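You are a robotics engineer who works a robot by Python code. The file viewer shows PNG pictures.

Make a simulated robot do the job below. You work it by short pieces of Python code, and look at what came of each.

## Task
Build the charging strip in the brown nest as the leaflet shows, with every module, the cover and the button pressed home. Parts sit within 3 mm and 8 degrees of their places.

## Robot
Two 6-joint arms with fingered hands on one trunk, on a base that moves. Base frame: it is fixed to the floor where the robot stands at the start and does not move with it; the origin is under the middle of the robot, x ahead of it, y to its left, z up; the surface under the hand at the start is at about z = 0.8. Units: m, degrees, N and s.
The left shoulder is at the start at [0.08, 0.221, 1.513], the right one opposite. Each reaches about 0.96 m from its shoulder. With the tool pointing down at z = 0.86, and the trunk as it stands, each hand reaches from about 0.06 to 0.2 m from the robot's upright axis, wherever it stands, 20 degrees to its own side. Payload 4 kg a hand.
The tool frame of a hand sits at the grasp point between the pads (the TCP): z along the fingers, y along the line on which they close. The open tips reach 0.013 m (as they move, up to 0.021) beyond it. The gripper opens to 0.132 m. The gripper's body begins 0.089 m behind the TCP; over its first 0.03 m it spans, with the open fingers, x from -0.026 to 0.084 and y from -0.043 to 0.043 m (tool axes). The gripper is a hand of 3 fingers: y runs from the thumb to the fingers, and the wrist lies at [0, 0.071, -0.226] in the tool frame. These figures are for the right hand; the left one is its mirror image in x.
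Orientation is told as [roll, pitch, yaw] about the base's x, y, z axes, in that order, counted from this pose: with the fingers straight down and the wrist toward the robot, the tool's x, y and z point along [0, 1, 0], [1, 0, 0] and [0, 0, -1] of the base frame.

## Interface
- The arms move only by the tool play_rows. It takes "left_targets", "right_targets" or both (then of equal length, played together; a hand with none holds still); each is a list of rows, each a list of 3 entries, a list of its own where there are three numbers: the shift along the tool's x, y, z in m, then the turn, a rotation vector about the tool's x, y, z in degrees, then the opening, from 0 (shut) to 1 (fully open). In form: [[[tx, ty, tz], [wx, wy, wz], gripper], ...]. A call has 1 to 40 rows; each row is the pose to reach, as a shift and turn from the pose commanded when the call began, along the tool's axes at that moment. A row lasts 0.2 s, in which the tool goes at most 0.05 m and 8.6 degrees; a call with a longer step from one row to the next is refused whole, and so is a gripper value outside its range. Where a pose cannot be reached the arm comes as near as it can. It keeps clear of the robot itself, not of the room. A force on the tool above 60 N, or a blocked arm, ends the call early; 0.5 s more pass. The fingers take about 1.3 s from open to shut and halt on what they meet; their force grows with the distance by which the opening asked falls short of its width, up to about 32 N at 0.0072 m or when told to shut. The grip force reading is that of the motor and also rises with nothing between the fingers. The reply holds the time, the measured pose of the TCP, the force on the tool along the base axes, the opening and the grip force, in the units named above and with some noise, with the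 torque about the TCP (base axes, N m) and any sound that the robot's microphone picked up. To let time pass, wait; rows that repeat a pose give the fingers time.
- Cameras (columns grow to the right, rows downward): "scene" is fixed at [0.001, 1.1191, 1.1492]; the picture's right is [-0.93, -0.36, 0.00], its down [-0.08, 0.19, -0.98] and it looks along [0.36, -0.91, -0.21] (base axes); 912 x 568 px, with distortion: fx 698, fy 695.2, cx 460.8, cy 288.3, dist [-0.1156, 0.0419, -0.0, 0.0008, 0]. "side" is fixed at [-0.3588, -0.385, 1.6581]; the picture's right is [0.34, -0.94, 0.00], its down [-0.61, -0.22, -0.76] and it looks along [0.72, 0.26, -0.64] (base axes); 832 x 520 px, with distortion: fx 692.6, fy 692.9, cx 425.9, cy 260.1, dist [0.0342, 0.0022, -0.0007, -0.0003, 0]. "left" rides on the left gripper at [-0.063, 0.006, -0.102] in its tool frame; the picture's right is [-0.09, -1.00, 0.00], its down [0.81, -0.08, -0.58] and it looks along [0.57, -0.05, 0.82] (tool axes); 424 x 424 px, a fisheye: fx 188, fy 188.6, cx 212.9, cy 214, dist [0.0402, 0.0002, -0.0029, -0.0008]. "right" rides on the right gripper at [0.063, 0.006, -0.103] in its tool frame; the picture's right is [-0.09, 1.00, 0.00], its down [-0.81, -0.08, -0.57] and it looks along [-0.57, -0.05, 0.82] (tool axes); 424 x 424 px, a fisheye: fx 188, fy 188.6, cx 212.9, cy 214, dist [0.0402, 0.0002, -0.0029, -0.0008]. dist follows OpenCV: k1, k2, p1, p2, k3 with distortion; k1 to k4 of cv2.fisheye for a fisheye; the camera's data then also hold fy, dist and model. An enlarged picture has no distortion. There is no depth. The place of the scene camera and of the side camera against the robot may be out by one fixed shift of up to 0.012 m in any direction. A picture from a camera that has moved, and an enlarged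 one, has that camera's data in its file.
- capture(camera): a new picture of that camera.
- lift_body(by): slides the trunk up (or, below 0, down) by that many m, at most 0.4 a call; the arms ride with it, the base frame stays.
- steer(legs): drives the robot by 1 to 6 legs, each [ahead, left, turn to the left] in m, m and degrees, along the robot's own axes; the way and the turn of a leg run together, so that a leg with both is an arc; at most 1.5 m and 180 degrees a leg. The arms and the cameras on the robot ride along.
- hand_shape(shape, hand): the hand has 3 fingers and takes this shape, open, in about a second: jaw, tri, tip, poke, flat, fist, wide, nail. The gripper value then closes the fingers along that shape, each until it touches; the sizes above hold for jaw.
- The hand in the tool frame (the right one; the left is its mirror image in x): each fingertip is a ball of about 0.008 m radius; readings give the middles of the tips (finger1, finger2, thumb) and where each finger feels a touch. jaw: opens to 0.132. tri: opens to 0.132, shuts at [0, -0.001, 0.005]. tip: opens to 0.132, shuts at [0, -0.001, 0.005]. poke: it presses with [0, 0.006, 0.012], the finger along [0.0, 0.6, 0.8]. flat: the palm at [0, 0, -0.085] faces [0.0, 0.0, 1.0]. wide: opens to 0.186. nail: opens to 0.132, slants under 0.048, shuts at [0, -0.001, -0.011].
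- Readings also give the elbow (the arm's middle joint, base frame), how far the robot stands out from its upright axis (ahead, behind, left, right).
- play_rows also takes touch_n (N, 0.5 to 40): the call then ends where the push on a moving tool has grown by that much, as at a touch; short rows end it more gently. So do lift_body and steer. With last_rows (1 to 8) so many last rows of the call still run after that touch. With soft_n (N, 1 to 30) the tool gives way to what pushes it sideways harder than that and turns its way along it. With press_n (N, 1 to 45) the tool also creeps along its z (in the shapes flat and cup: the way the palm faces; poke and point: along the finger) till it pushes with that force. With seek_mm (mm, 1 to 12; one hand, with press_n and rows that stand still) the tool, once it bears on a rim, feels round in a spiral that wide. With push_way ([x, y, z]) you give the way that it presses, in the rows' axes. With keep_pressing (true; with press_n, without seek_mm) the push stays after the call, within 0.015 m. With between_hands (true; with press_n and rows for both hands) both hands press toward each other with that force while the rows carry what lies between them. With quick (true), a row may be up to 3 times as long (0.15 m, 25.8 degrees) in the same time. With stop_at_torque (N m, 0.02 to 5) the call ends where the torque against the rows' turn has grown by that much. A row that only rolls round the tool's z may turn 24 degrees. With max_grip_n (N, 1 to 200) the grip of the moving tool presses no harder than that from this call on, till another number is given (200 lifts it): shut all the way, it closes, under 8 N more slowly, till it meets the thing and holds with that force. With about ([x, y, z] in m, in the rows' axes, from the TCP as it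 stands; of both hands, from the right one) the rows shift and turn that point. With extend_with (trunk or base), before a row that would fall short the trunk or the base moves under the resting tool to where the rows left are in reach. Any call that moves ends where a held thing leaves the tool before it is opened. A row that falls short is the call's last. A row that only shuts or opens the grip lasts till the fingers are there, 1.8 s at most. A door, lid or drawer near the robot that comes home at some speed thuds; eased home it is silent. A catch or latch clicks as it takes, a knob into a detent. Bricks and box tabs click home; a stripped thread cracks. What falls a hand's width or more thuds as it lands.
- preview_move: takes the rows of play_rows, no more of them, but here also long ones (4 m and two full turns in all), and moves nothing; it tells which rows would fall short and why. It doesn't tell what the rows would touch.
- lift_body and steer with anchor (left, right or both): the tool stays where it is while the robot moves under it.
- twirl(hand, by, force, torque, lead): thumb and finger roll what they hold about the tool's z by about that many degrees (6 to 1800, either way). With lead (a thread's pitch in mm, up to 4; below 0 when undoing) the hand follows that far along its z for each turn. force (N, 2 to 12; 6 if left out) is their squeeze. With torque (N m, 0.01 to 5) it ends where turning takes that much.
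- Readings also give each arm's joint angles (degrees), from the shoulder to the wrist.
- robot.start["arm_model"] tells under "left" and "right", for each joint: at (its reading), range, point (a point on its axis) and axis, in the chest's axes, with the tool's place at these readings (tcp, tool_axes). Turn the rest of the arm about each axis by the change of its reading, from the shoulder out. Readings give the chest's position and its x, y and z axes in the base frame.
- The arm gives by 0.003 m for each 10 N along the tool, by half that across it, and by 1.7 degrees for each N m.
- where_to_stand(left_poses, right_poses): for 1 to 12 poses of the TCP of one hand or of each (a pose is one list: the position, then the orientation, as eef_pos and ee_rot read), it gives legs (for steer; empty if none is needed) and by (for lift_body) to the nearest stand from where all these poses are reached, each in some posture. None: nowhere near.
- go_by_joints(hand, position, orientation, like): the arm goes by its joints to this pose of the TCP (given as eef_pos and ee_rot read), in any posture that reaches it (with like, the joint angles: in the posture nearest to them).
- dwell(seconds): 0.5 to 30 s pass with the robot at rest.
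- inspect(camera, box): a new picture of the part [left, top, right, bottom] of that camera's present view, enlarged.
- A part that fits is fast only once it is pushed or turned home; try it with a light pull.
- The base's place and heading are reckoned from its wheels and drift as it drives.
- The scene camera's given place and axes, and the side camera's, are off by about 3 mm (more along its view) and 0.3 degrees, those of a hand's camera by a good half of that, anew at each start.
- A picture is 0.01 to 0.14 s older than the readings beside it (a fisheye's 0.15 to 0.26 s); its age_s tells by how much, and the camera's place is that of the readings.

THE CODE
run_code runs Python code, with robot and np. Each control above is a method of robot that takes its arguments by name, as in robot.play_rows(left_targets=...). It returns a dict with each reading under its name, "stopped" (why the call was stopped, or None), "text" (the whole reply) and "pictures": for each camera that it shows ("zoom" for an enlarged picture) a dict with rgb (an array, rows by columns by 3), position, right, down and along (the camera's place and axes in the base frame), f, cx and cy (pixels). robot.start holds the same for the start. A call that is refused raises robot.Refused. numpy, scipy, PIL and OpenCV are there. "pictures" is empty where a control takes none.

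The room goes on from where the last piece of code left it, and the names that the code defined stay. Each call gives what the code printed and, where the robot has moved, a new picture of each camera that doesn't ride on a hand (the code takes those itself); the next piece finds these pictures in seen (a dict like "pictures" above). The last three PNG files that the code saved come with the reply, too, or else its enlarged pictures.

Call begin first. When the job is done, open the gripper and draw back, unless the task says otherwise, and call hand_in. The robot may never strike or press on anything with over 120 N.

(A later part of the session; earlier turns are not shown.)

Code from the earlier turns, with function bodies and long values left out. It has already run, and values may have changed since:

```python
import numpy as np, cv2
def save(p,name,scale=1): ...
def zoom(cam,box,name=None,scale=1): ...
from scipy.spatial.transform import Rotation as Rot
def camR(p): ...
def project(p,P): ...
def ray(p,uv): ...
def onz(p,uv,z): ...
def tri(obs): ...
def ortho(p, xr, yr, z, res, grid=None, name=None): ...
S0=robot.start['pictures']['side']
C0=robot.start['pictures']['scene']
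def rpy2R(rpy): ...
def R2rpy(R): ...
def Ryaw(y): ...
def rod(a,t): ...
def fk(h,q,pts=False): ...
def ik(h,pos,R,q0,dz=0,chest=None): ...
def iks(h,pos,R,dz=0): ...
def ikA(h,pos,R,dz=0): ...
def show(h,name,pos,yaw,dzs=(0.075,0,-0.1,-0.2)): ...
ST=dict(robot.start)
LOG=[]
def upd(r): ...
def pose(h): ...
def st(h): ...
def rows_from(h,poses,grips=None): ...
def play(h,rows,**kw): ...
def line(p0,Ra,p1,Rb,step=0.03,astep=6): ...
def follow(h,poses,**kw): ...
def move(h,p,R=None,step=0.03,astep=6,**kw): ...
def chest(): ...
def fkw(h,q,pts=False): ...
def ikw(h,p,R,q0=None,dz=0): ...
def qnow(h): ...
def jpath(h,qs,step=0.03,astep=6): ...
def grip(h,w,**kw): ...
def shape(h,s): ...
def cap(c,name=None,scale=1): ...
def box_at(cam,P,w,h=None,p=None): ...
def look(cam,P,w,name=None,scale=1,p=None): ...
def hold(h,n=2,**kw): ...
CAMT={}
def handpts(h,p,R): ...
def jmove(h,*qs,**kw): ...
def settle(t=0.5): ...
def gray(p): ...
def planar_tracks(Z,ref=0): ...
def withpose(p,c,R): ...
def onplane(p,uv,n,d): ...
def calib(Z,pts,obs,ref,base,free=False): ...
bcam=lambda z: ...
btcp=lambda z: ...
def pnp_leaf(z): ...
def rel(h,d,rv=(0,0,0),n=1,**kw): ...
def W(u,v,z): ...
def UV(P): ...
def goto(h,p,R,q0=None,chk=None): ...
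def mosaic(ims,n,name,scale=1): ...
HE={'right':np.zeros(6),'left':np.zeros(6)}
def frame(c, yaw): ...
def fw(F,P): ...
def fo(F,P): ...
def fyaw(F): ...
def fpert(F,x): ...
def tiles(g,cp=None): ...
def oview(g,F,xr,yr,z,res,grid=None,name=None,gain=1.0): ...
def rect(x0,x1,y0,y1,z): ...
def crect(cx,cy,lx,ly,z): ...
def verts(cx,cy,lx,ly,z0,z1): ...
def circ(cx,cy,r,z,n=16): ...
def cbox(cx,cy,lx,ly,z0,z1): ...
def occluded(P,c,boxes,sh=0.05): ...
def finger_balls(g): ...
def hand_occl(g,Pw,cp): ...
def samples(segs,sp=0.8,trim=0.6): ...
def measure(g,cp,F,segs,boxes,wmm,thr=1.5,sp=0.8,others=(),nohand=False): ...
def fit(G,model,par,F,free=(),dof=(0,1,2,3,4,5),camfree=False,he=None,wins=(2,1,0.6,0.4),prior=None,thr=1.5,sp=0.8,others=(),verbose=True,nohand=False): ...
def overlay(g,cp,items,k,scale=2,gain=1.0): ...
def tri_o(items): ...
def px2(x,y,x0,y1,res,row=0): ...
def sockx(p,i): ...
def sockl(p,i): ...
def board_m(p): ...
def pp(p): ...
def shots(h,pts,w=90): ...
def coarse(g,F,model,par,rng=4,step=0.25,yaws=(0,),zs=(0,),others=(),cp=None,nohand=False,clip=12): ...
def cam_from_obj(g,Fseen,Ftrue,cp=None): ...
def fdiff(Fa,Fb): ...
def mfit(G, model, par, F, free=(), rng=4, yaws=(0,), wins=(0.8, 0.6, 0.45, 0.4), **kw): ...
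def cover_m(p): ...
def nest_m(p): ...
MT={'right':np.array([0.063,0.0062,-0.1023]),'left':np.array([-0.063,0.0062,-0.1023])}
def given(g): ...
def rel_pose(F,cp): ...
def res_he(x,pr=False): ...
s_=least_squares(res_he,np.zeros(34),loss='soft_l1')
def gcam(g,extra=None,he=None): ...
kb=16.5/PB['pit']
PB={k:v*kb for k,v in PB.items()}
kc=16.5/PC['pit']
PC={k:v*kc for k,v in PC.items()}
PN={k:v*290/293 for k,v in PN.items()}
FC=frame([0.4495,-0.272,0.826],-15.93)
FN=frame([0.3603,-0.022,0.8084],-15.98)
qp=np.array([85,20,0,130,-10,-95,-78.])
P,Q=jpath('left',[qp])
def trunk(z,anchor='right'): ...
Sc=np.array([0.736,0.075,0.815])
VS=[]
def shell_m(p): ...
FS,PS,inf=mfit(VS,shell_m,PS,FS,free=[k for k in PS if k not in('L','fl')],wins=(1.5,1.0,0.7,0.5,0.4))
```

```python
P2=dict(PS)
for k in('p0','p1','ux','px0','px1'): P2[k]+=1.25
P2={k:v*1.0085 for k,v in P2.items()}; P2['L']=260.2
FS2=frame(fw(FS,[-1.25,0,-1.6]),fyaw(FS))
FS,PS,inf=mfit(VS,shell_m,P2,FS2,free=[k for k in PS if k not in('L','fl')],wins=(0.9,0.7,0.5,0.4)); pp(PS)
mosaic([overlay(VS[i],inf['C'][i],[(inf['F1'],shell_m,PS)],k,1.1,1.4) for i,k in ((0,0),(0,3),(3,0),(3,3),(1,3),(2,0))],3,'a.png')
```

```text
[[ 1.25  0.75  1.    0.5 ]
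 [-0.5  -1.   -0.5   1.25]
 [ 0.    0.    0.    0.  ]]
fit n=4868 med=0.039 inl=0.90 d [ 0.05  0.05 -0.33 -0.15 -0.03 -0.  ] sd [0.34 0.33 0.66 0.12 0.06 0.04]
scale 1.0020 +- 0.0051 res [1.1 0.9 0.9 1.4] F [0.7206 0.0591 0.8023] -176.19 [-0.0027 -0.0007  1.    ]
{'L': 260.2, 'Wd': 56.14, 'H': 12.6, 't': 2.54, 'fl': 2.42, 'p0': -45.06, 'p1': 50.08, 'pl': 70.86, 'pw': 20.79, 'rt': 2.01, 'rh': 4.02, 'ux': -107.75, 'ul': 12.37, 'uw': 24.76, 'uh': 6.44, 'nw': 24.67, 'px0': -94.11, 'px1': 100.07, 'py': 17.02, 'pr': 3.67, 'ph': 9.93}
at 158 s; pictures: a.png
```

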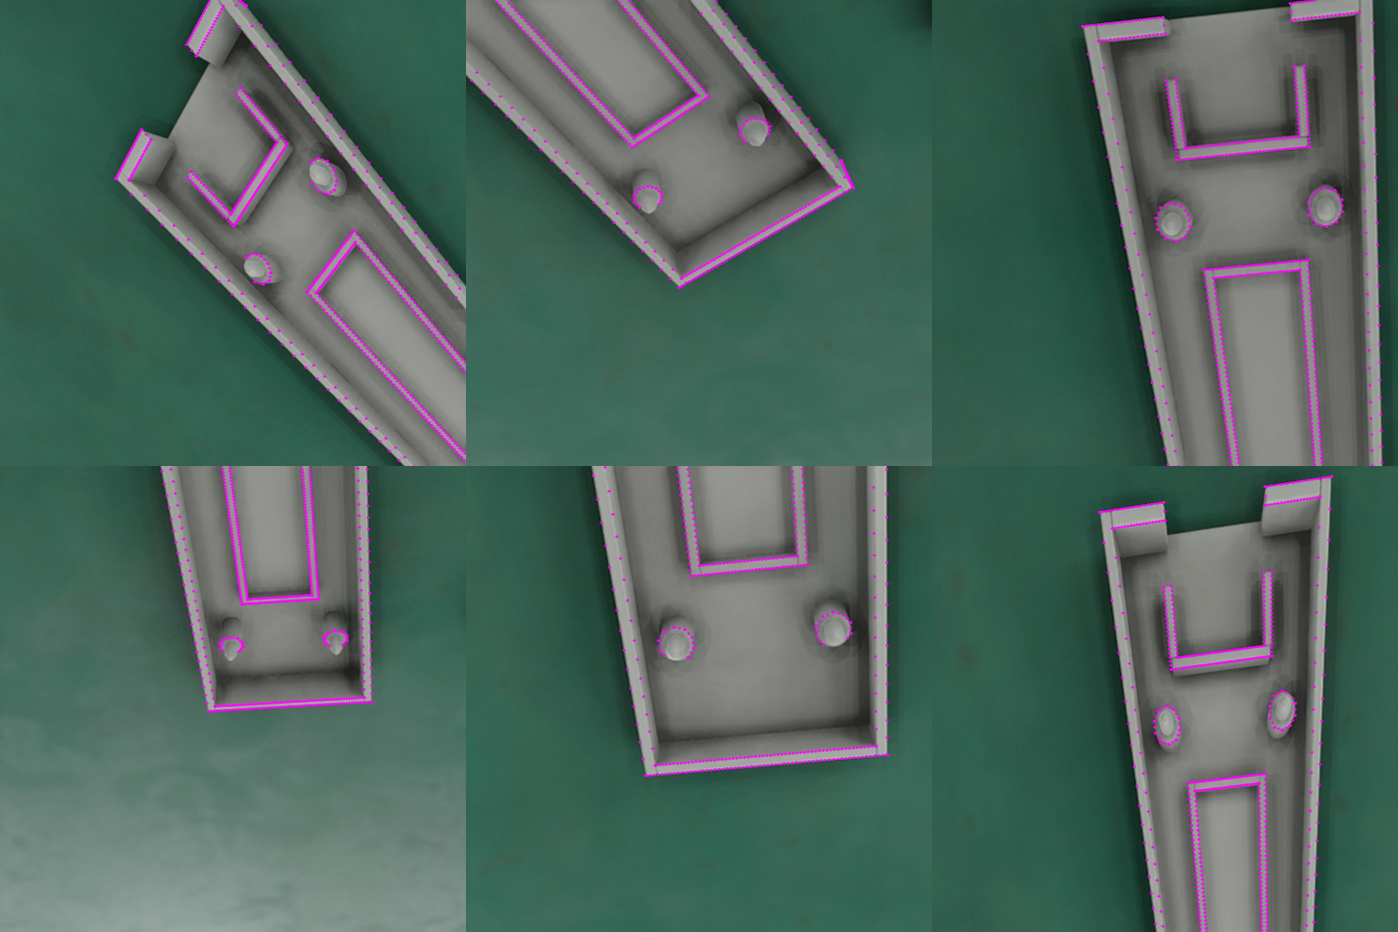

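```python
FIX={'scene':bcam(C0),'side':bcam(S0)}
def fshots(cam,pts,w=152):
    base=robot.start['pictures'][cam]; pc=withpose(base,*FIX[cam])
    return dict(h=cam,f=base,z=[zoom(cam,box_at(cam,P,w,p=pc)) for P in pts],pose=FIX[cam])
g=fshots('scene',[FS[0],FN[0],FC[0]])
for nm,F,m,P,k in(('shell',FS,shell_m,dict(PS,H=14.5),0),('nest',FN,nest_m,PN,1),('cover',FC,cover_m,PC,2)):
    g1=dict(g,z=[g['z'][k]])
    # search in the picture plane
    c,R=FIX['scene']; best=None
    F1,d=coarse(g1,F,m,P,(12,12),1.0,zs=np.arange(-10,10.1,1.0)); F1,d2=coarse(g1,F1,m,P,1.5,0.25,zs=(-.5,0,.5))
    F2,P2,inf=fit([g1],m,P,F1,free=['H'] if 'H' in P else [],dof=(0,1,2),prior=[2]*6,wins=(1.5,1,0.7,0.5))
    print(nm,(F2[0]-F[0])*1e3,(F2[0]-F[0])@R*1e3,P2.get('H'))
    if k==0: im0=overlay(g1,inf['C'][0],[(F2,m,P2)],0,1.5,1.2)
    if k==2: im1=overlay(g1,inf['C'][0],[(F2,m,P2)],0,1.5,1.2)
save(np.vstack([im0[200:650],im1[200:650]]),'a.png')
```

```text
fit n=1006 med=0.204 inl=0.44 d [-0.76  0.25  0.49] sd [1.14 0.72 0.38]
shell [-8.7704  3.659   2.9665] [ 6.8361 -1.5367 -7.0721] 13.373593047903595
fit n=1027 med=0.186 inl=0.42 d [ 1.45  0.15 -0.16] sd [0.95 0.6  0.31]
nest [-3.6497  7.596   4.8395] [ 0.6334 -2.9961 -9.2228] None
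fit n=741 med=0.121 inl=0.59 d [-0.1  -0.31  0.15] sd [1.14 0.75 0.3 ]
cover [-3.2276  2.5903  3.6452] [ 2.0629 -2.8241 -4.2642] 23.666505050430203
at 158 s; pictures: a.png
```

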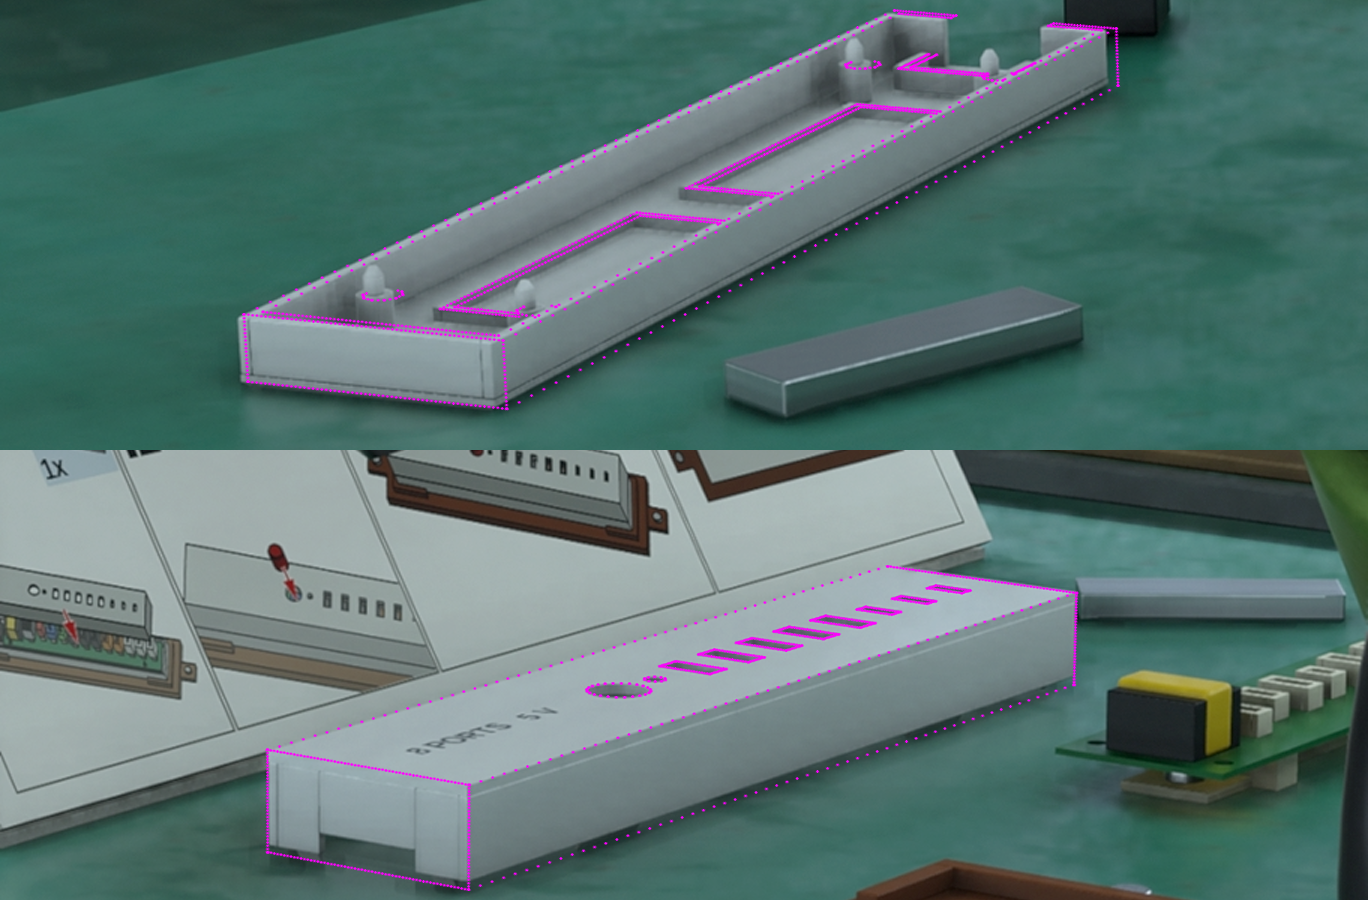

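```python
def chk(h,poses,q0,dz=0,show=3):
    q=q0; out=[]
    for i,(p,R) in enumerate(poses):
        q,e=ikw(h,p,R,q,dz); out.append(q)
        if i%show==0 or e>1e-4: print(np.round(p,3),R2rpy(R).round(0),q.round(0),'%.1f'%(e*1e3))
    return out
dz=1.587-ST['chest position'][2]
q0,e=ikw('right',[0.42,0.0,0.87],Ryaw(150),dz=dz)
_=chk('right',[(np.array([0.40,-0.01,0.865]),Ryaw(y)) for y in range(150,-17,-10)]+[(FN[0]+[0,0,z],Ryaw(-16)) for z in (0.055,0.03,0.014)],q0,dz,2)
def setgrip(h,w,**kw):
    grip(h,w,**kw); return hold(h,3)
def tcp_true(g,cp):  # TCP pose implied by a (fitted) camera pose
    h=g['h']; Rc=CAMT[h][1]@Rot.from_rotvec(HE[h][3:],degrees=True).as_matrix(); m=MT[h]+CAMT[h][1]@HE[h][:3]*1e-3
    Rt=cp[1]@Rc.T; return cp[0]-Rt@m,Rt
goto('right',FS[0]+[0,0,0.045],Ryaw(fyaw(FS))); setgrip('right',0.074); settle(0.5)
g=shots('right',[fw(FS,[s,0,0]) for s in (-110,-55,10,100)],90)
F1,d=coarse(g,FS,shell_m,PS); F1,_,inf=fit([g],shell_m,PS,F1,prior=[2,2,2,.3,.3,.3],wins=(0.8,0.5,0.4))
T_=tcp_true(g,gcam(g)); print('TCP in shell frame',fo(F1,T_[0]),Rot.from_matrix(F1[1].T@T_[1]).as_euler('xyz',degrees=True)); st('right')
save(g['f'],'a.png',2)
```

```text
[ 0.4   -0.01   0.865] [  0.   0. 150.] [-44.  -0.   0.  76. 139.  68.  87.] 0.0
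[ 0.4   -0.01   0.865] [  0.   0. 130.] [-44.   4.   0.  71. 140.  81. 103.] 0.0
[ 0.4   -0.01   0.865] [  0.   0. 110.] [-43.   8.   0.  66. 144.  92. 118.] 0.0
[ 0.4   -0.01   0.865] [ 0.  0. 90.] [-41.  11.   0.  61. 151. 100. 133.] 0.0
[ 0.4   -0.01   0.865] [ 0.  0. 70.] [-39.  14.   0.  57. 160. 106. 149.] 0.0
[ 0.4   -0.01   0.865] [ 0.  0. 60.] [-37.  15.   0.  56. 164. 109. 157.] 5.6
[ 0.4   -0.01   0.865] [ 0.  0. 50.] [-36.  15.   0.  56. 164. 110. 163.] 38.5
[ 0.4   -0.01   0.865] [ 0.  0. 40.] [-35.  15.   0.  57. 164. 112. 168.] 72.2
[ 0.4   -0.01   0.865] [ 0.  0. 30.] [-33.  14.   0.  59. 164. 114. 172.] 106.3
[ 0.4   -0.01   0.865] [ 0.  0. 20.] [-29.  14.   0.  61. 164. 115. 172.] 142.5
[ 0.4   -0.01   0.865] [ 0.  0. 10.] [-25.  13.   0.  63. 164. 115. 172.] 180.6
[ 0.4   -0.01   0.865] [0. 0. 0.] [-21.  12.   0.  64. 164. 115. 172.] 219.6
[ 0.4   -0.01   0.865] [  0.   0. -10.] [-17.  10.   0.  66. 164. 115. 172.] 258.9
[ 0.36  -0.022  0.863] [  0.   0. -16.] [-12.   2.   0.  74. 164. 115. 172.] 280.4
[ 0.36  -0.022  0.838] [  0.   0. -16.] [-12.   4.   0.  71. 164. 115. 172.] 282.4
[ 0.36  -0.022  0.822] [  0.   0. -16.] [-12.   4.   0.  69. 164. 115. 172.] 284.5
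fit n=1266 med=0.035 inl=0.88 d [-0.15  0.04  0.02  0.09 -0.02 -0.04] sd [0.03 0.02 0.04 0.15 0.03 0.02]
TCP in shell frame [ 1.3456 -0.2209 45.1896] [ 179.8385    0.0225 -179.9988]
right [0.7211 0.0598 0.8475] [0.1, -0.1, -176.2] F [-0.1, 0.2, 0.4] M [-0.05, -0.02, 0.01] op 0.0738 gf 0.0 q [-25.8, 43.8, 0.0, 54.0, -16.1, -60.9, -154.8] ch [0.003, 0.0024, 1.3101]
at 162 s; pictures: scene, side, a.png
```

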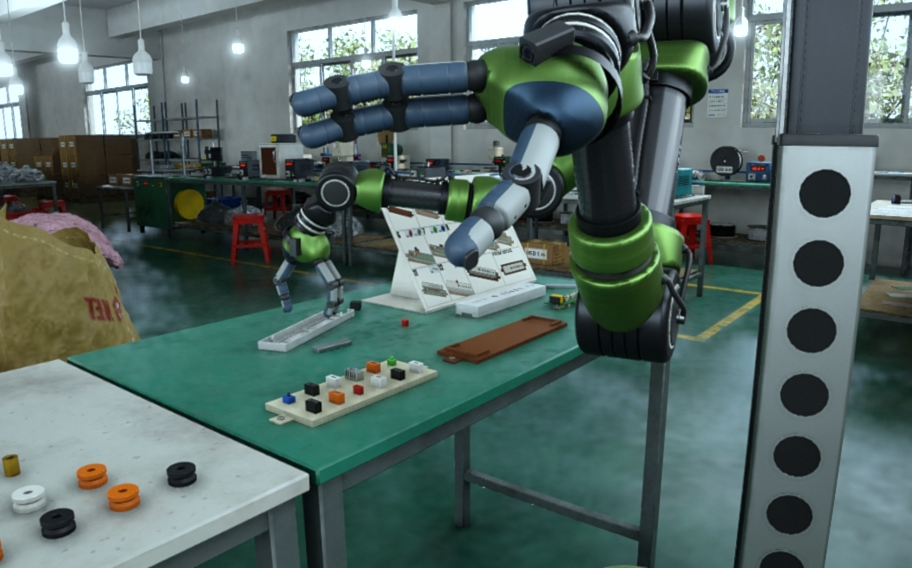

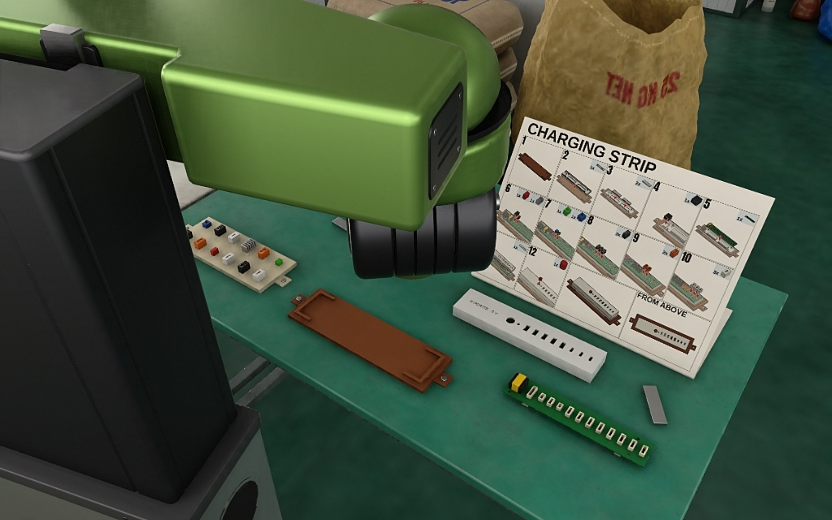

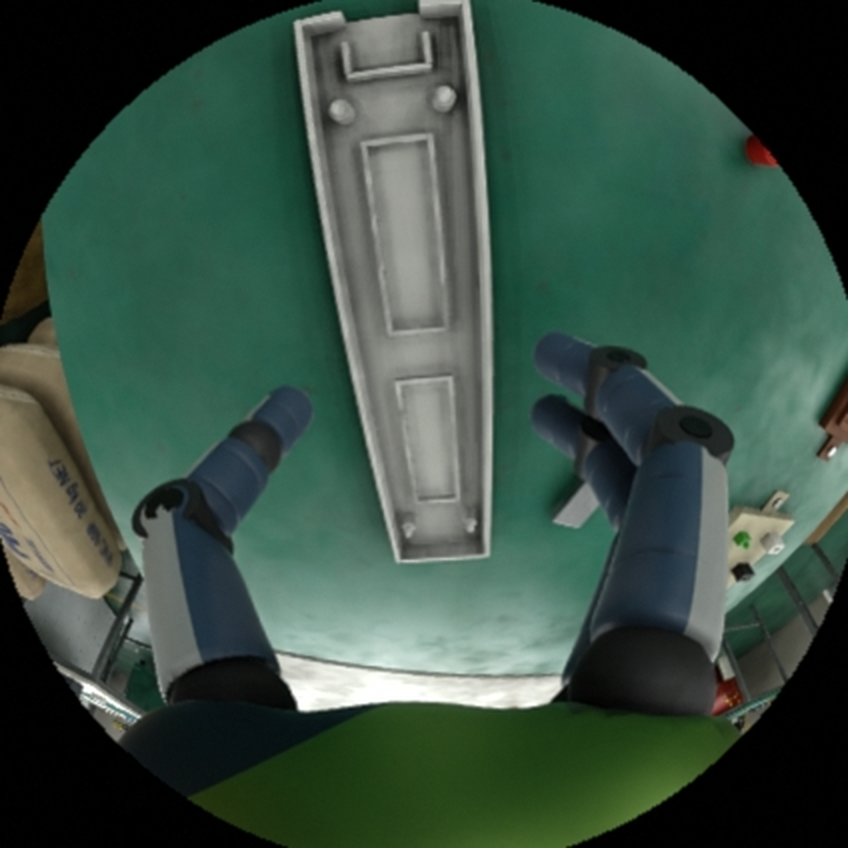

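```python
def locate(h,F,model,par,pts,w=90,rng=4,yaws=(0,),wins=(0.8,0.5,0.4),prior=(2,2,2,.3,.3,1),g=None,others=(),verbose=True,zs=(0,),**kw):
    if g is None: settle(0.5); g=shots(h,[fw(F,p) for p in pts],w)
    F1,d=coarse(g,F,model,par,rng,yaws=yaws,others=others,zs=zs) if rng else (F,None)
    F1,_,inf=fit([g],model,par,F1,prior=prior,wins=wins,others=others,verbose=False,**kw)
    if verbose: print('  loc n=%d med=%.3f inl=%.2f moved'%(inf['n'],inf['med'],inf['inl']),fdiff(F,F1).round(2),'sd',inf['sd'].round(2))
    g['inf']=inf; return F1,g
def tcp_in(F,g):
    T_=tcp_true(g,gcam(g)); return fo(F,T_[0]),F[1].T@T_[1]
r=rel('right',[0,0,-0.022],n=2); r=rel('right',[0,0,-0.016],n=8,touch_n=2.5); print(r['text'][:400]); st('right')
print([k for k in r.keys() if 'touch' in k or 'feel' in k])
F1,g=locate('right',FS,shell_m,PS,[(s,0,0) for s in (-90,-45,10,100)]); print(tcp_in(F1,g)[0],ST['right_force'])
```

```text
STOPPED: stopped in row 8 (right hand): the force on the tool changed by as much as was asked; the commanded pose now lies on the row's line, as far along as the tool got
  >> right_touch: [-, [-0.012, 0.0471, 0.0139], -]
time_s: 165.0
left_eef_pos: [0.1743, 0.7832, 1.1324]
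left_ee_rot: [65.2, -25.6, -25.3]
left_force: [-0.6, 0.3, -0.8]
left_moment: [0.02, 0.03, -0.01]
left_opening: 0.132
left_grasp_force: 0.0
left_shape: jaw
left_fingertips: [[-0.0118, 0.0751, 0.004], [0.0121, 0.0741, 0.0052], [-0.0003, -0.075, 0.0048]]
left_joint angles: [86.0, 20.0, 0.0, 130.6, -9.0, -95.6, -78.3]
left_elbow: [0.0913, 0.3862, 0.
right [0.7206 0.0607 0.8138] [0.1, -0.1, -176.2] F [0.1, 0.2, 0.7] M [0.03, 0.0, -0.01] op 0.0739 gf 0.0 q [-25.8, 44.1, 0.0, 48.0, -17.0, -55.4, -152.9] ch [0.0031, 0.0025, 1.3101]
['right_touch']
  >> right_touch: [-, [-0.0121, 0.0478, 0.0157], -]
  loc n=1143 med=0.032 inl=0.94 moved [-0.29 -0.32 -0.31  0.11  0.04  0.03] sd [0.02 0.02 0.03 0.14 0.03 0.02]
[ 1.5663 -0.0843 12.271 ] [-0.3, 0.1, 0.4]
at 166 s; pictures: scene, side, 346_zoom.png, 347_zoom.png, 348_zoom.png
```

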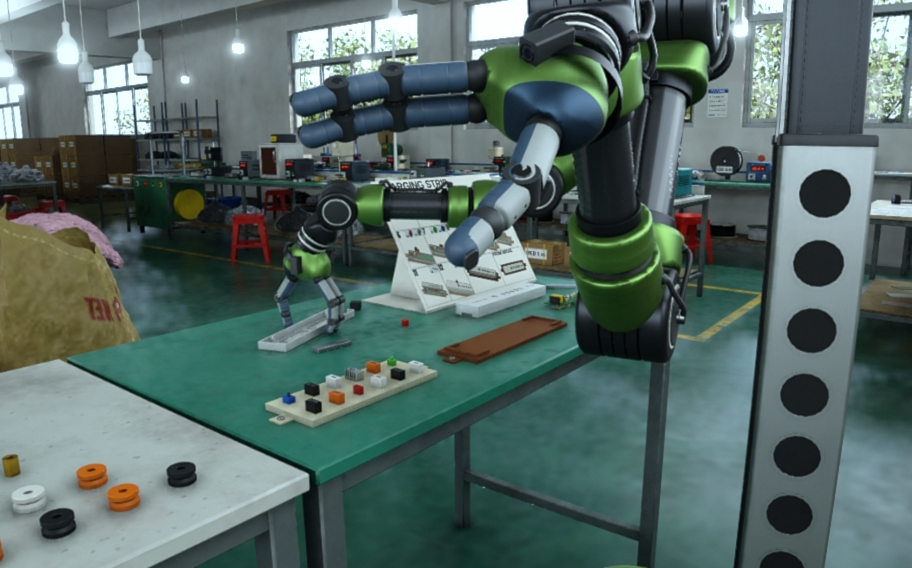

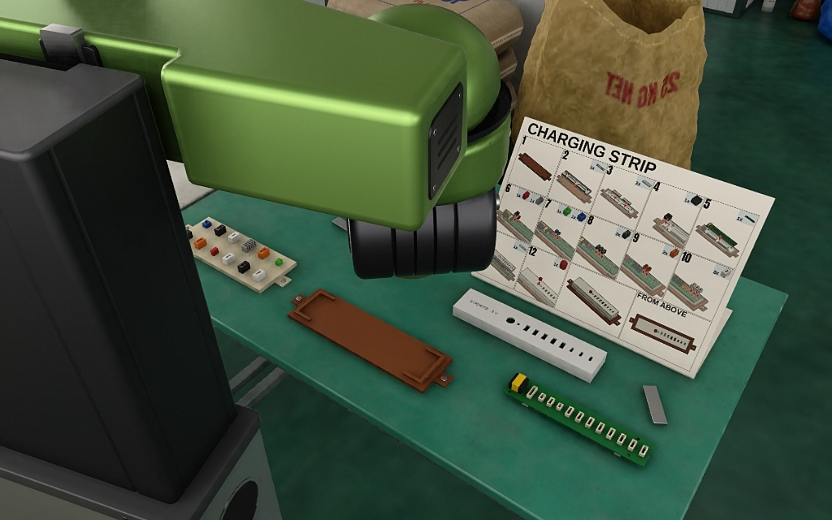

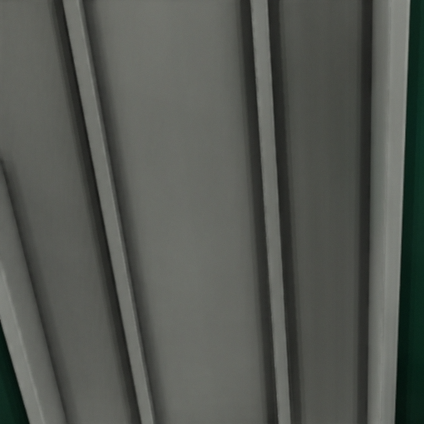

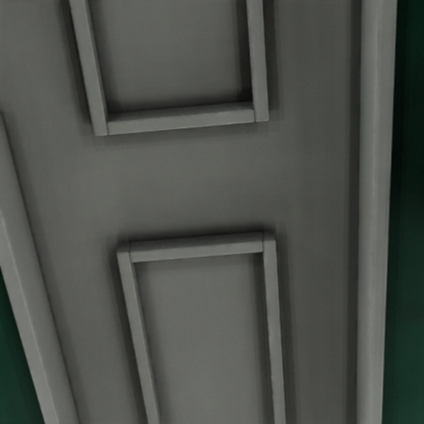

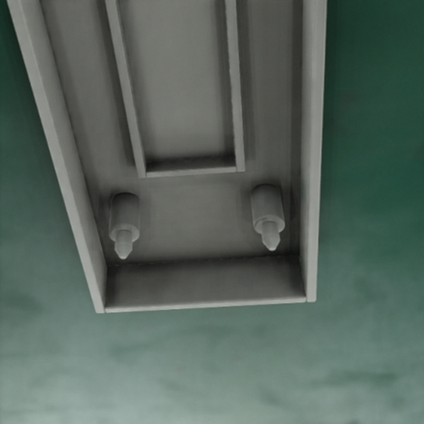

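```python
for k in('H','rh','uh','ph'): PS[k]+=1.5
FS=(F1[0]-[0,0,0.0015],F1[1])
def tiny(): save(np.zeros((8,8,3)),'t.png')
def upd(r):
    for k in('left_touch','right_touch'): ST.pop(k,None)
    for k,v in r.items():
        if k!='pictures': ST[k]=v
    LOG.append({k:v for k,v in r.items() if k!='pictures'})
    if r.get('stopped'): print('STOPPED:',r['stopped'][:160])
    for l in r['text'].split('\n'):
        if any(w in l.lower() for w in ('sound','click','thud','heard','short','crack','seek','left the','slid','felt','press','sank','microphone')): print('  >>',l[:300])
    return r
def sf(h='right'): print('  pos',np.array(ST[h+'_eef_pos']),'F',ST[h+'_force'],'M',ST[h+'_moment'],'op',ST[h+'_opening'],'gf',ST[h+'_grasp_force'],'touch',ST.get(h+'_touch'))
rel('right',[0,0,0.0017]); grip('right',0.0,max_grip_n=15); hold('right',4); sf(); print(ST['right_fingertips'])
rel('right',[0,0,0.006],n=2); rel('right',[0,0,0.045],n=4); settle(1); sf()
def in_cam(F,g): c,R=gcam(g); return (R.T@(F[0]-c),R.T@F[1])
def from_cam(Fc,cp): return (cp[0]+cp[1]@Fc[0],cp[1]@Fc[1])
Fg=(FS[0]+[0,0,0.051],FS[1]); SP=[(s,0,0) for s in (-90,-45,10,100)]
F1,g=locate('right',Fg,shell_m,PS,SP,prior=(2,2,2,2,2,2),wins=(1.2,0.8,0.5,0.4),zs=(-2,-1,0,1,2)); print(tcp_in(F1,g)[0],F1[1][:,2]); HELD=in_cam(F1,g)
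mosaic([overlay(g,None,[(F1,shell_m,PS)],k,1.0,1.3) for k in (0,2,3)],3,'a.png')
```

```text
pos [0.7205 0.0603 0.8153] F [0.1, 1.2, -0.6] M [-0.05, 0.03, 0.03] op 0.051 gf 15.1 touch [[0.0121, 0.0293, 0.0053], [-0.0117, 0.0289, 0.0045], [0.0003, -0.0273, 0.0044]]
[[0.012, 0.0336, 0.0053], [-0.0124, 0.034, 0.0044], [0.0, -0.033, 0.0033]]
  pos [0.721  0.06   0.8659] F [0.1, -0.6, -0.7] M [0.0, 0.02, 0.04] op 0.051 gf 15.2 touch [[0.011, 0.0289, 0.0054], [-0.0117, 0.0287, 0.0048], [0.0004, -0.027, 0.0039]]
  loc n=1140 med=0.039 inl=0.92 moved [-0.42  1.23  0.1  -1.02 -0.09 -0.02] sd [0.02 0.02 0.03 0.16 0.03 0.02]
[ 2.1468 -1.3586 14.1051] [-0.0185 -0.0027  0.9998]
at 172 s; pictures: scene, side, a.png
```

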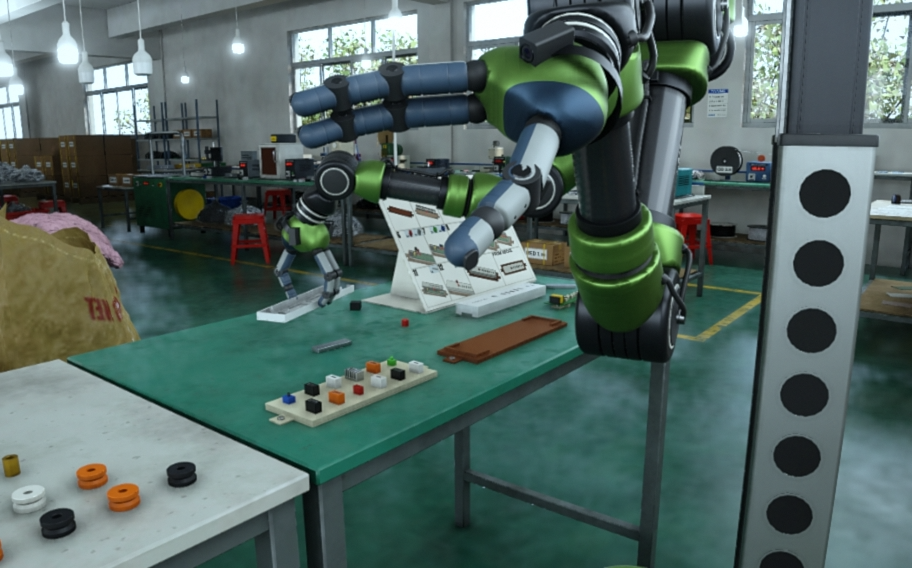

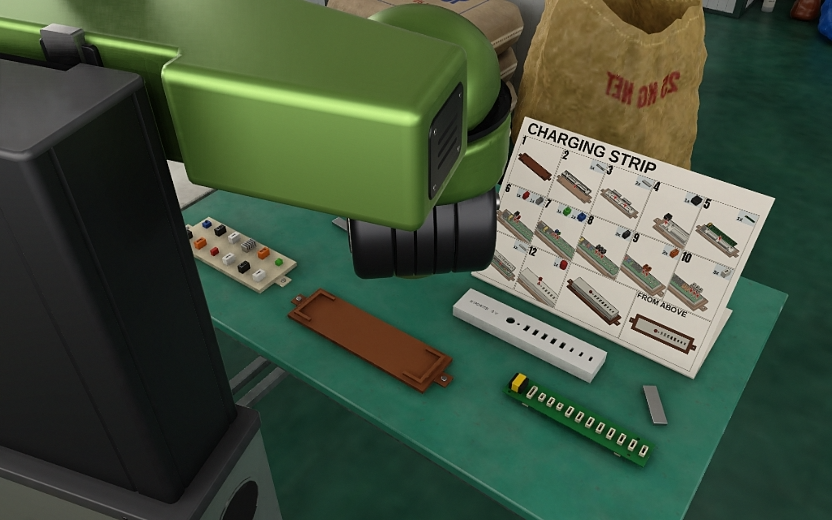

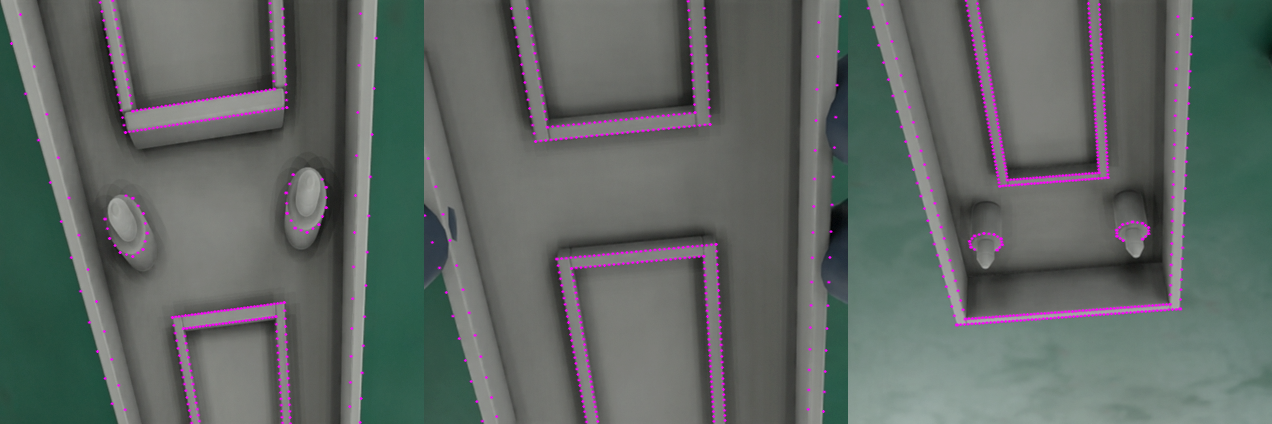

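```python
move('right',[0.52,0.06,0.88],Ryaw(165)); move('right',[0.43,0.01,0.865],Ryaw(150)); trunk(1.587); st('right')
path=[(np.array([0.43,0.01,0.865])+(FN[0]+[0,0,0.05]-np.array([0.43,0.01,0.865]))*s**2,Ryaw(150-166*s)) for s in np.linspace(0,1,34)[1:]]
Qs=chk('right',path,qnow('right'),0,4); print(Qs[-1]); tiny()
```

```text
right [0.4304 0.009  0.8652] [0.1, -0.1, 150.4] F [-0.8, -0.4, -0.4] M [0.04, 0.0, 0.0] op 0.0509 gf 14.6 q [-42.3, 4.8, 0.0, 70.8, -41.2, -67.5, -94.4] ch [0.0022, 0.0015, 1.5844]
[0.43  0.01  0.865] [  0.   0. 145.] [-43.   6.   0.  68. -42. -71. -89.] 0.0
[0.428 0.009 0.865] [  0.   0. 125.] [-43.  11.   0.  63. -40. -83. -73.] 0.0
[0.425 0.008 0.865] [  0.   0. 105.] [-42.  14.   0.  58. -35. -93. -58.] 0.0
[0.419 0.005 0.864] [ 0.  0. 85.] [ -41.   17.    0.   54.  -27. -101.  -42.] 0.0
[0.412 0.002 0.863] [ 0.  0. 64.] [ -38.   18.    0.   52.  -17. -106.  -26.] 0.0
[ 0.402 -0.003  0.862] [ 0.  0. 44.] [ -36.   18.    0.   52.   -6. -110.   -9.] 0.0
[ 0.39  -0.008  0.861] [ 0.  0. 24.] [ -33.   15.    0.   56.    6. -111.    9.] 0.0
[ 0.376 -0.015  0.86 ] [0. 0. 4.] [ -30.   11.    0.   61.   17. -109.   26.] 0.0
[ 0.36  -0.022  0.858] [  0.   0. -16.] [ -27.    6.    0.   68.   27. -104.   43.] 0.0
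[ -27.2907    5.7595    0.       68.0227   27.0115 -103.6846   42.6717]
at 180 s; pictures: scene, side, t.png
```

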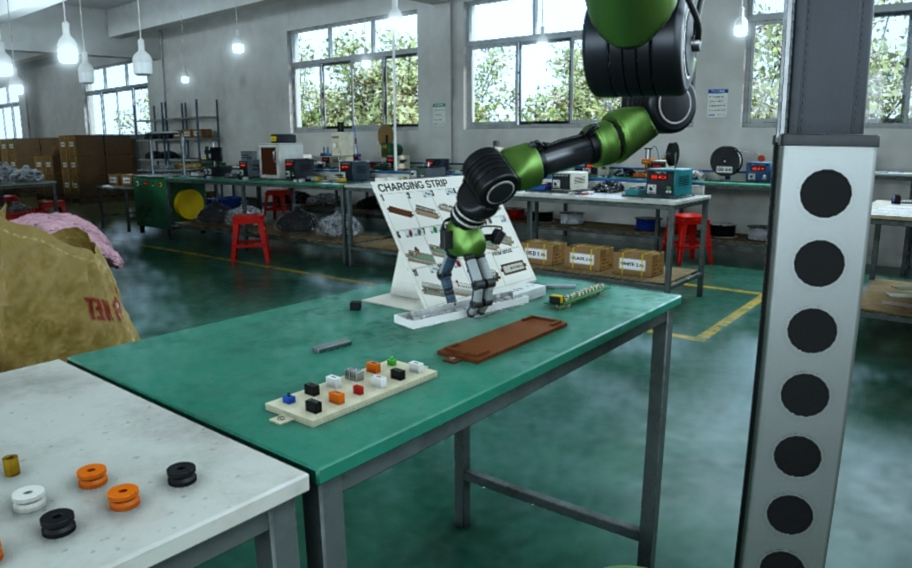

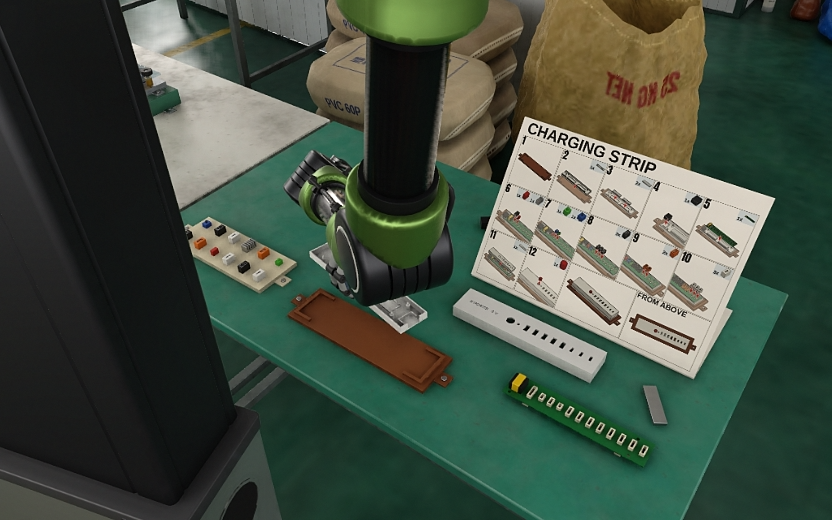

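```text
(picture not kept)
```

```python
follow('right',path); st('right')
def camnow(h):
    f=cap(h); g=dict(h=h,f=f,tcp=pose(h),z=[]); return gcam(g)
def shift_obj(h,Fcur,Ftgt,n=None,**kw):
    # move the hand so that a held object goes from Fcur to Ftgt
    p,R=pose(h); A=Ftgt[1]@Fcur[1].T; d=Ftgt[0]+A@(p-Fcur[0])-p; rv=Rot.from_matrix(A).as_rotvec(degrees=True)
    n=n or int(max(1,np.ceil(np.linalg.norm(d)/0.012),np.ceil(np.linalg.norm(rv)/3)))
    return rel(h,d,rv,n=n,**kw)
def up(F,dz,dx=0,dy=0): return (fw(F,[dx,dy,dz]),F[1])
def level(F): return frame(F[0],fyaw(F))
settle(0.5); Fh=from_cam(HELD,camnow('right')); shift_obj('right',Fh,up(FN,11)); settle(0.6)
SP=[(s,0,0) for s in (-100,-45,10,110)]
def both():
    Fh=from_cam(HELD,camnow('right')); g=shots('right',[fw(Fh,p) for p in SP]+[fw(FN,p) for p in((-100,35,0),(-100,-35,0),(-50,40,0),(-50,-40,0))],90)
    Fh,_=locate('right',Fh,shell_m,PS,None,g=g,rng=1.5,prior=(2,2,2,2,2,2))
    Fn,_=locate('right',FN,nest_m,PN,None,g=g,rng=4,others=[(Fh,[cbox(0,0,260,56,0,14.2)])],wins=(1.0,0.7,0.5),prior=(2,2,1,.15,.15,1))
    print('shell in nest',fdiff(Fn,Fh).round(2)); return Fh,Fn,g
Fh,Fn,g=both()
mosaic([overlay(g,None,[(Fn,nest_m,dict(PN,extra=[cbox(*fo(Fn,Fh[0])[:2],260,56,fo(Fn,Fh[0])[2],fo(Fn,Fh[0])[2]+14)]))],k,1.0,1.3) for k in (3,4,5)],3,'a.png')
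```

```text
right [ 0.3601 -0.0188  0.8603] [0.3, 0.3, -16.1] F [0.1, -0.8, -0.9] M [0.04, -0.02, -0.01] op 0.0513 gf 14.7 q [-27.0, 5.2, 0.0, 69.4, 27.4, -104.4, 42.7] ch [0.0024, 0.0013, 1.5844]
  loc n=1183 med=0.053 inl=0.85 moved [ 0.07 -0.76  0.05  1.32  0.16 -0.07] sd [0.03 0.02 0.04 0.17 0.03 0.02]
  loc n=177 med=0.058 inl=0.81 moved [-1.57  1.65  0.03  0.   -0.   -0.18] sd [0.54 0.06 0.15 0.14 0.08 0.03]
shell in nest [ 2.18 -1.16  9.61  1.36 -0.27 -0.22]
at 190 s; pictures: scene, side, a.png
```

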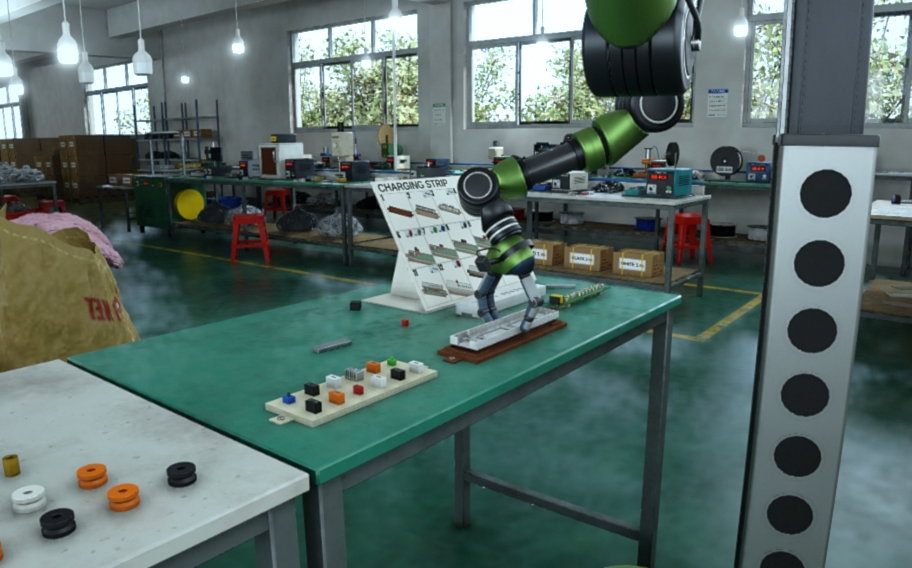

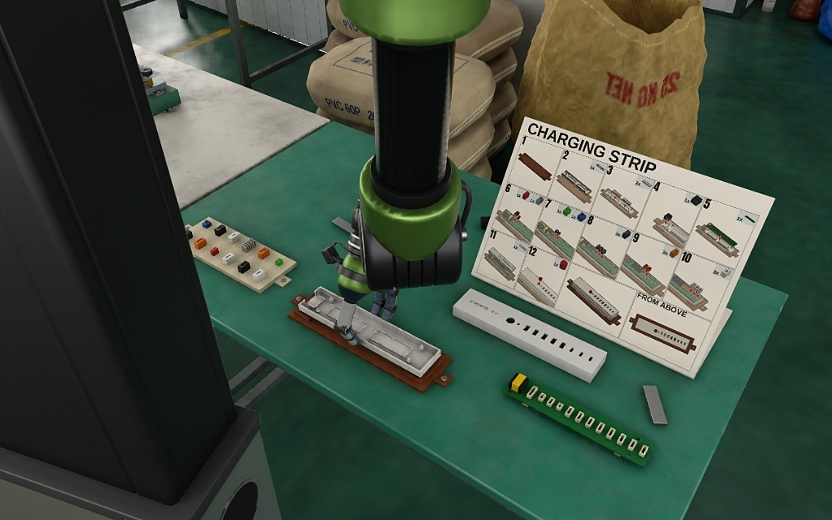

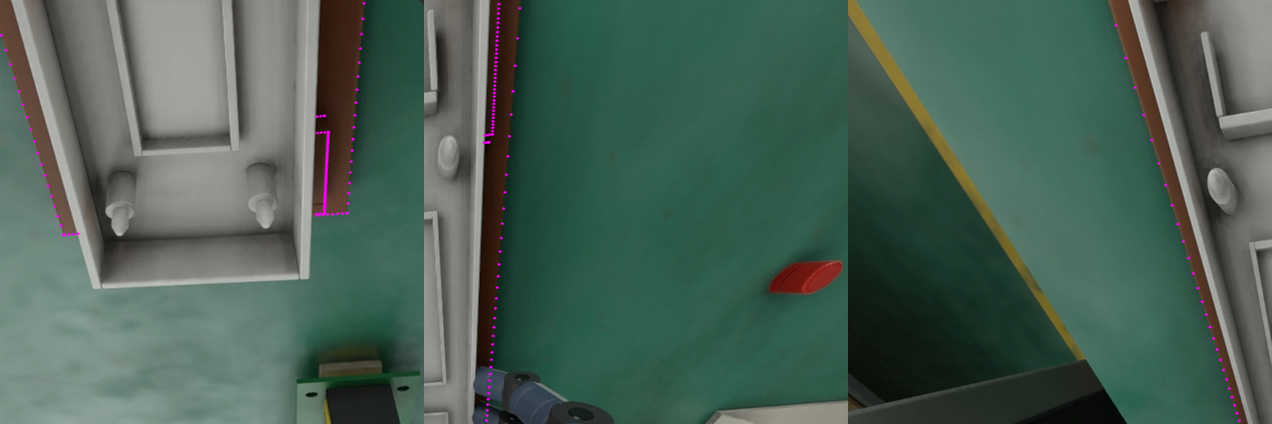

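```python
SHB=[cbox(0,0,260,56,0,14.2)]
def reg(cam,g,F,model,par,rng=8,others=()):
    F1,d=coarse(g,F,model,par,rng,0.5,others=others); F1,_,inf=fit([g],model,par,F1,dof=(0,1,5),wins=(1.2,0.8,0.6,0.5),others=others)
    g['pose']=cam_from_obj(g,F1,F); return inf
gs=fshots('side',[fw(FN,[-80,0,0]),fw(FN,[80,0,0])],139)
Frel=fdiff(Fn,Fh); Fg=fpert(FN,Frel)
reg('side',gs,FN,nest_m,PN,others=[(Fg,SHB)]); FIX['side']=gs['pose']; print(FIX['side'][0]-S0['position'])
F2,d=coarse(gs,Fg,shell_m,PS,3); F2,_,inf=fit([gs],shell_m,PS,F2,dof=(0,1,5),wins=(1,0.6,0.5)); print('side: shell in nest',fdiff(FN,F2).round(2))
im=[overlay(gs,None,[(F2,shell_m,PS),(FN,nest_m,PN)],k,1.5,1.3) for k in (0,1)]
save(np.hstack([im[0][100:700,250:930],im[1][100:700,350:1030]]),'a.png')
```

```text
fit n=531 med=0.197 inl=0.37 d [ 0.08  0.3  -0.08] sd [0.07 0.08 0.05]
[-0.0065 -0.0047 -0.    ]
fit n=1202 med=0.101 inl=0.66 d [-0.34  0.33 -0.01] sd [0.05 0.04 0.03]
side: shell in nest [ 1.61  1.67  9.67  1.36 -0.27 -0.23]
at 190 s; pictures: a.png
```

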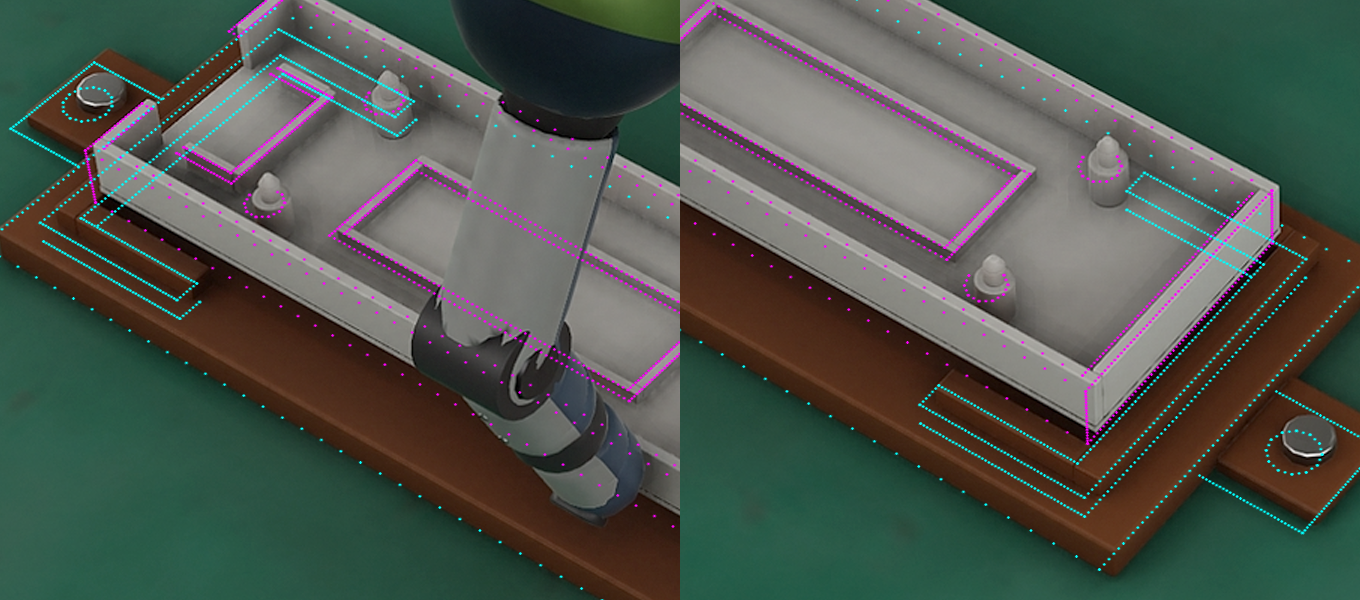

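```python
PN['T']=8.0
def nest_full(p):
    sg,bx=nest_m(p); return sg+crect(0,0,p['L'],p['Wd'],-p['T'])+verts(0,0,p['L'],p['Wd'],0,-p['T']),bx
gs['pose']=cam_from_obj(gs,up(FN,0,0,5.5),FN)
reg('side',gs,FN,nest_full,PN,rng=3,others=[(Fg,SHB)]); FIX['side']=gs['pose']; print(FIX['side'][0]-S0['position'])
F2,d=coarse(gs,Fg,shell_m,PS,3); F2,_,inf=fit([gs],shell_m,PS,F2,dof=(0,1,5),wins=(1,0.6,0.5)); print('side: shell in nest',fdiff(FN,F2).round(2))
im=[overlay(gs,None,[(F2,shell_m,PS),(FN,nest_full,PN)],k,1.5,1.3) for k in (0,1)]
save(np.hstack([im[0][100:700,250:930],im[1][100:700,350:1030]]),'a.png')
```

```text
fit n=861 med=0.077 inl=0.61 d [-0.06  0.1  -0.01] sd [0.05 0.04 0.02]
[-0.011  -0.0041 -0.    ]
fit n=1318 med=0.093 inl=0.74 d [-0.3  -0.08 -0.01] sd [0.05 0.03 0.02]
side: shell in nest [ 2.13 -0.99  9.61  1.36 -0.27 -0.22]
at 190 s; pictures: a.png
```

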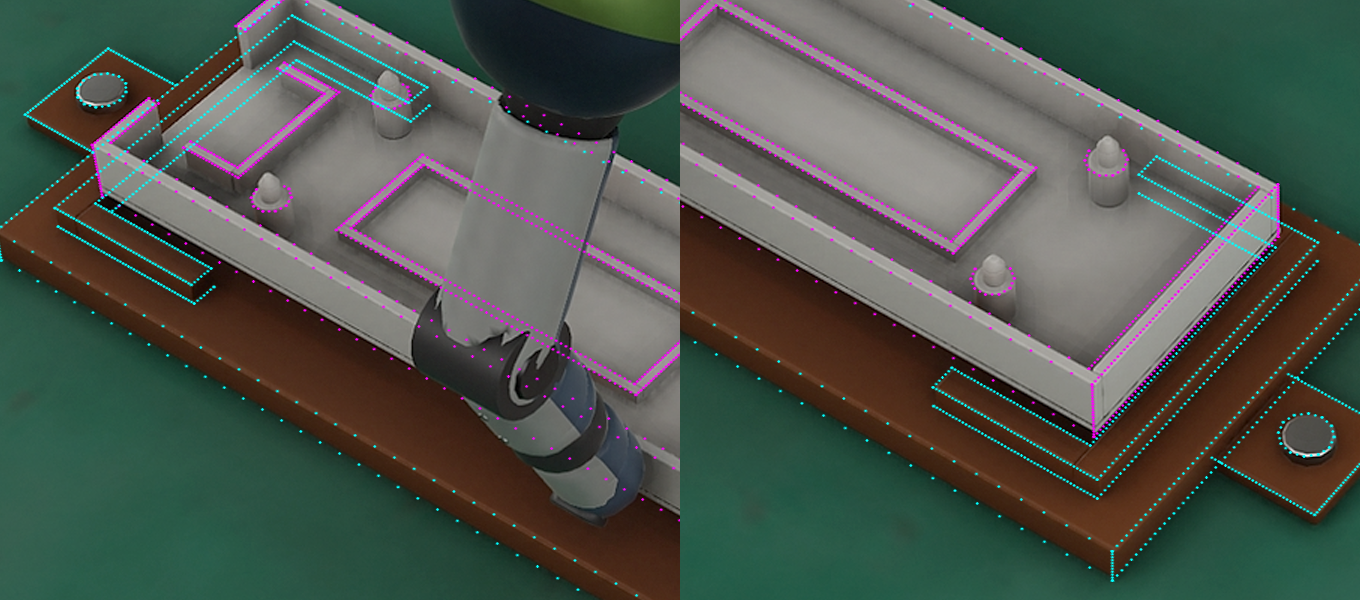

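```python
HELD=in_cam(Fh,g)
def side_shell(guess):
    gs=fshots('side',[fw(FN,[-80,0,0]),fw(FN,[80,0,0])],139)
    F2,d=coarse(gs,guess,shell_m,PS,1.5); F2,_,inf=fit([gs],shell_m,PS,F2,dof=(0,1,5),wins=(0.8,0.6,0.5),verbose=False); print('side: shell in nest',fdiff(FN,F2).round(2),inf['inl']); return F2,gs
shift_obj('right',Fh,up(Fn,7.5)); settle(0.6)
Fh,Fn,g=both(); F2,gs=side_shell(fpert(FN,fdiff(Fn,Fh))); tiny()
```

```text
loc n=1185 med=0.050 inl=0.84 moved [ 0.03  0.    0.01  0.04  0.05 -0.01] sd [0.03 0.02 0.04 0.17 0.03 0.02]
  loc n=179 med=0.060 inl=0.78 moved [-1.6   1.03  0.19  0.    0.06 -0.14] sd [0.52 0.06 0.15 0.13 0.08 0.03]
shell in nest [-0.11  0.54  8.12  0.34  0.19 -0.23]
side: shell in nest [-0.07  0.5   8.12  0.34  0.19 -0.2 ] 0.7721423164269493
at 191 s; pictures: scene, side, t.png
```

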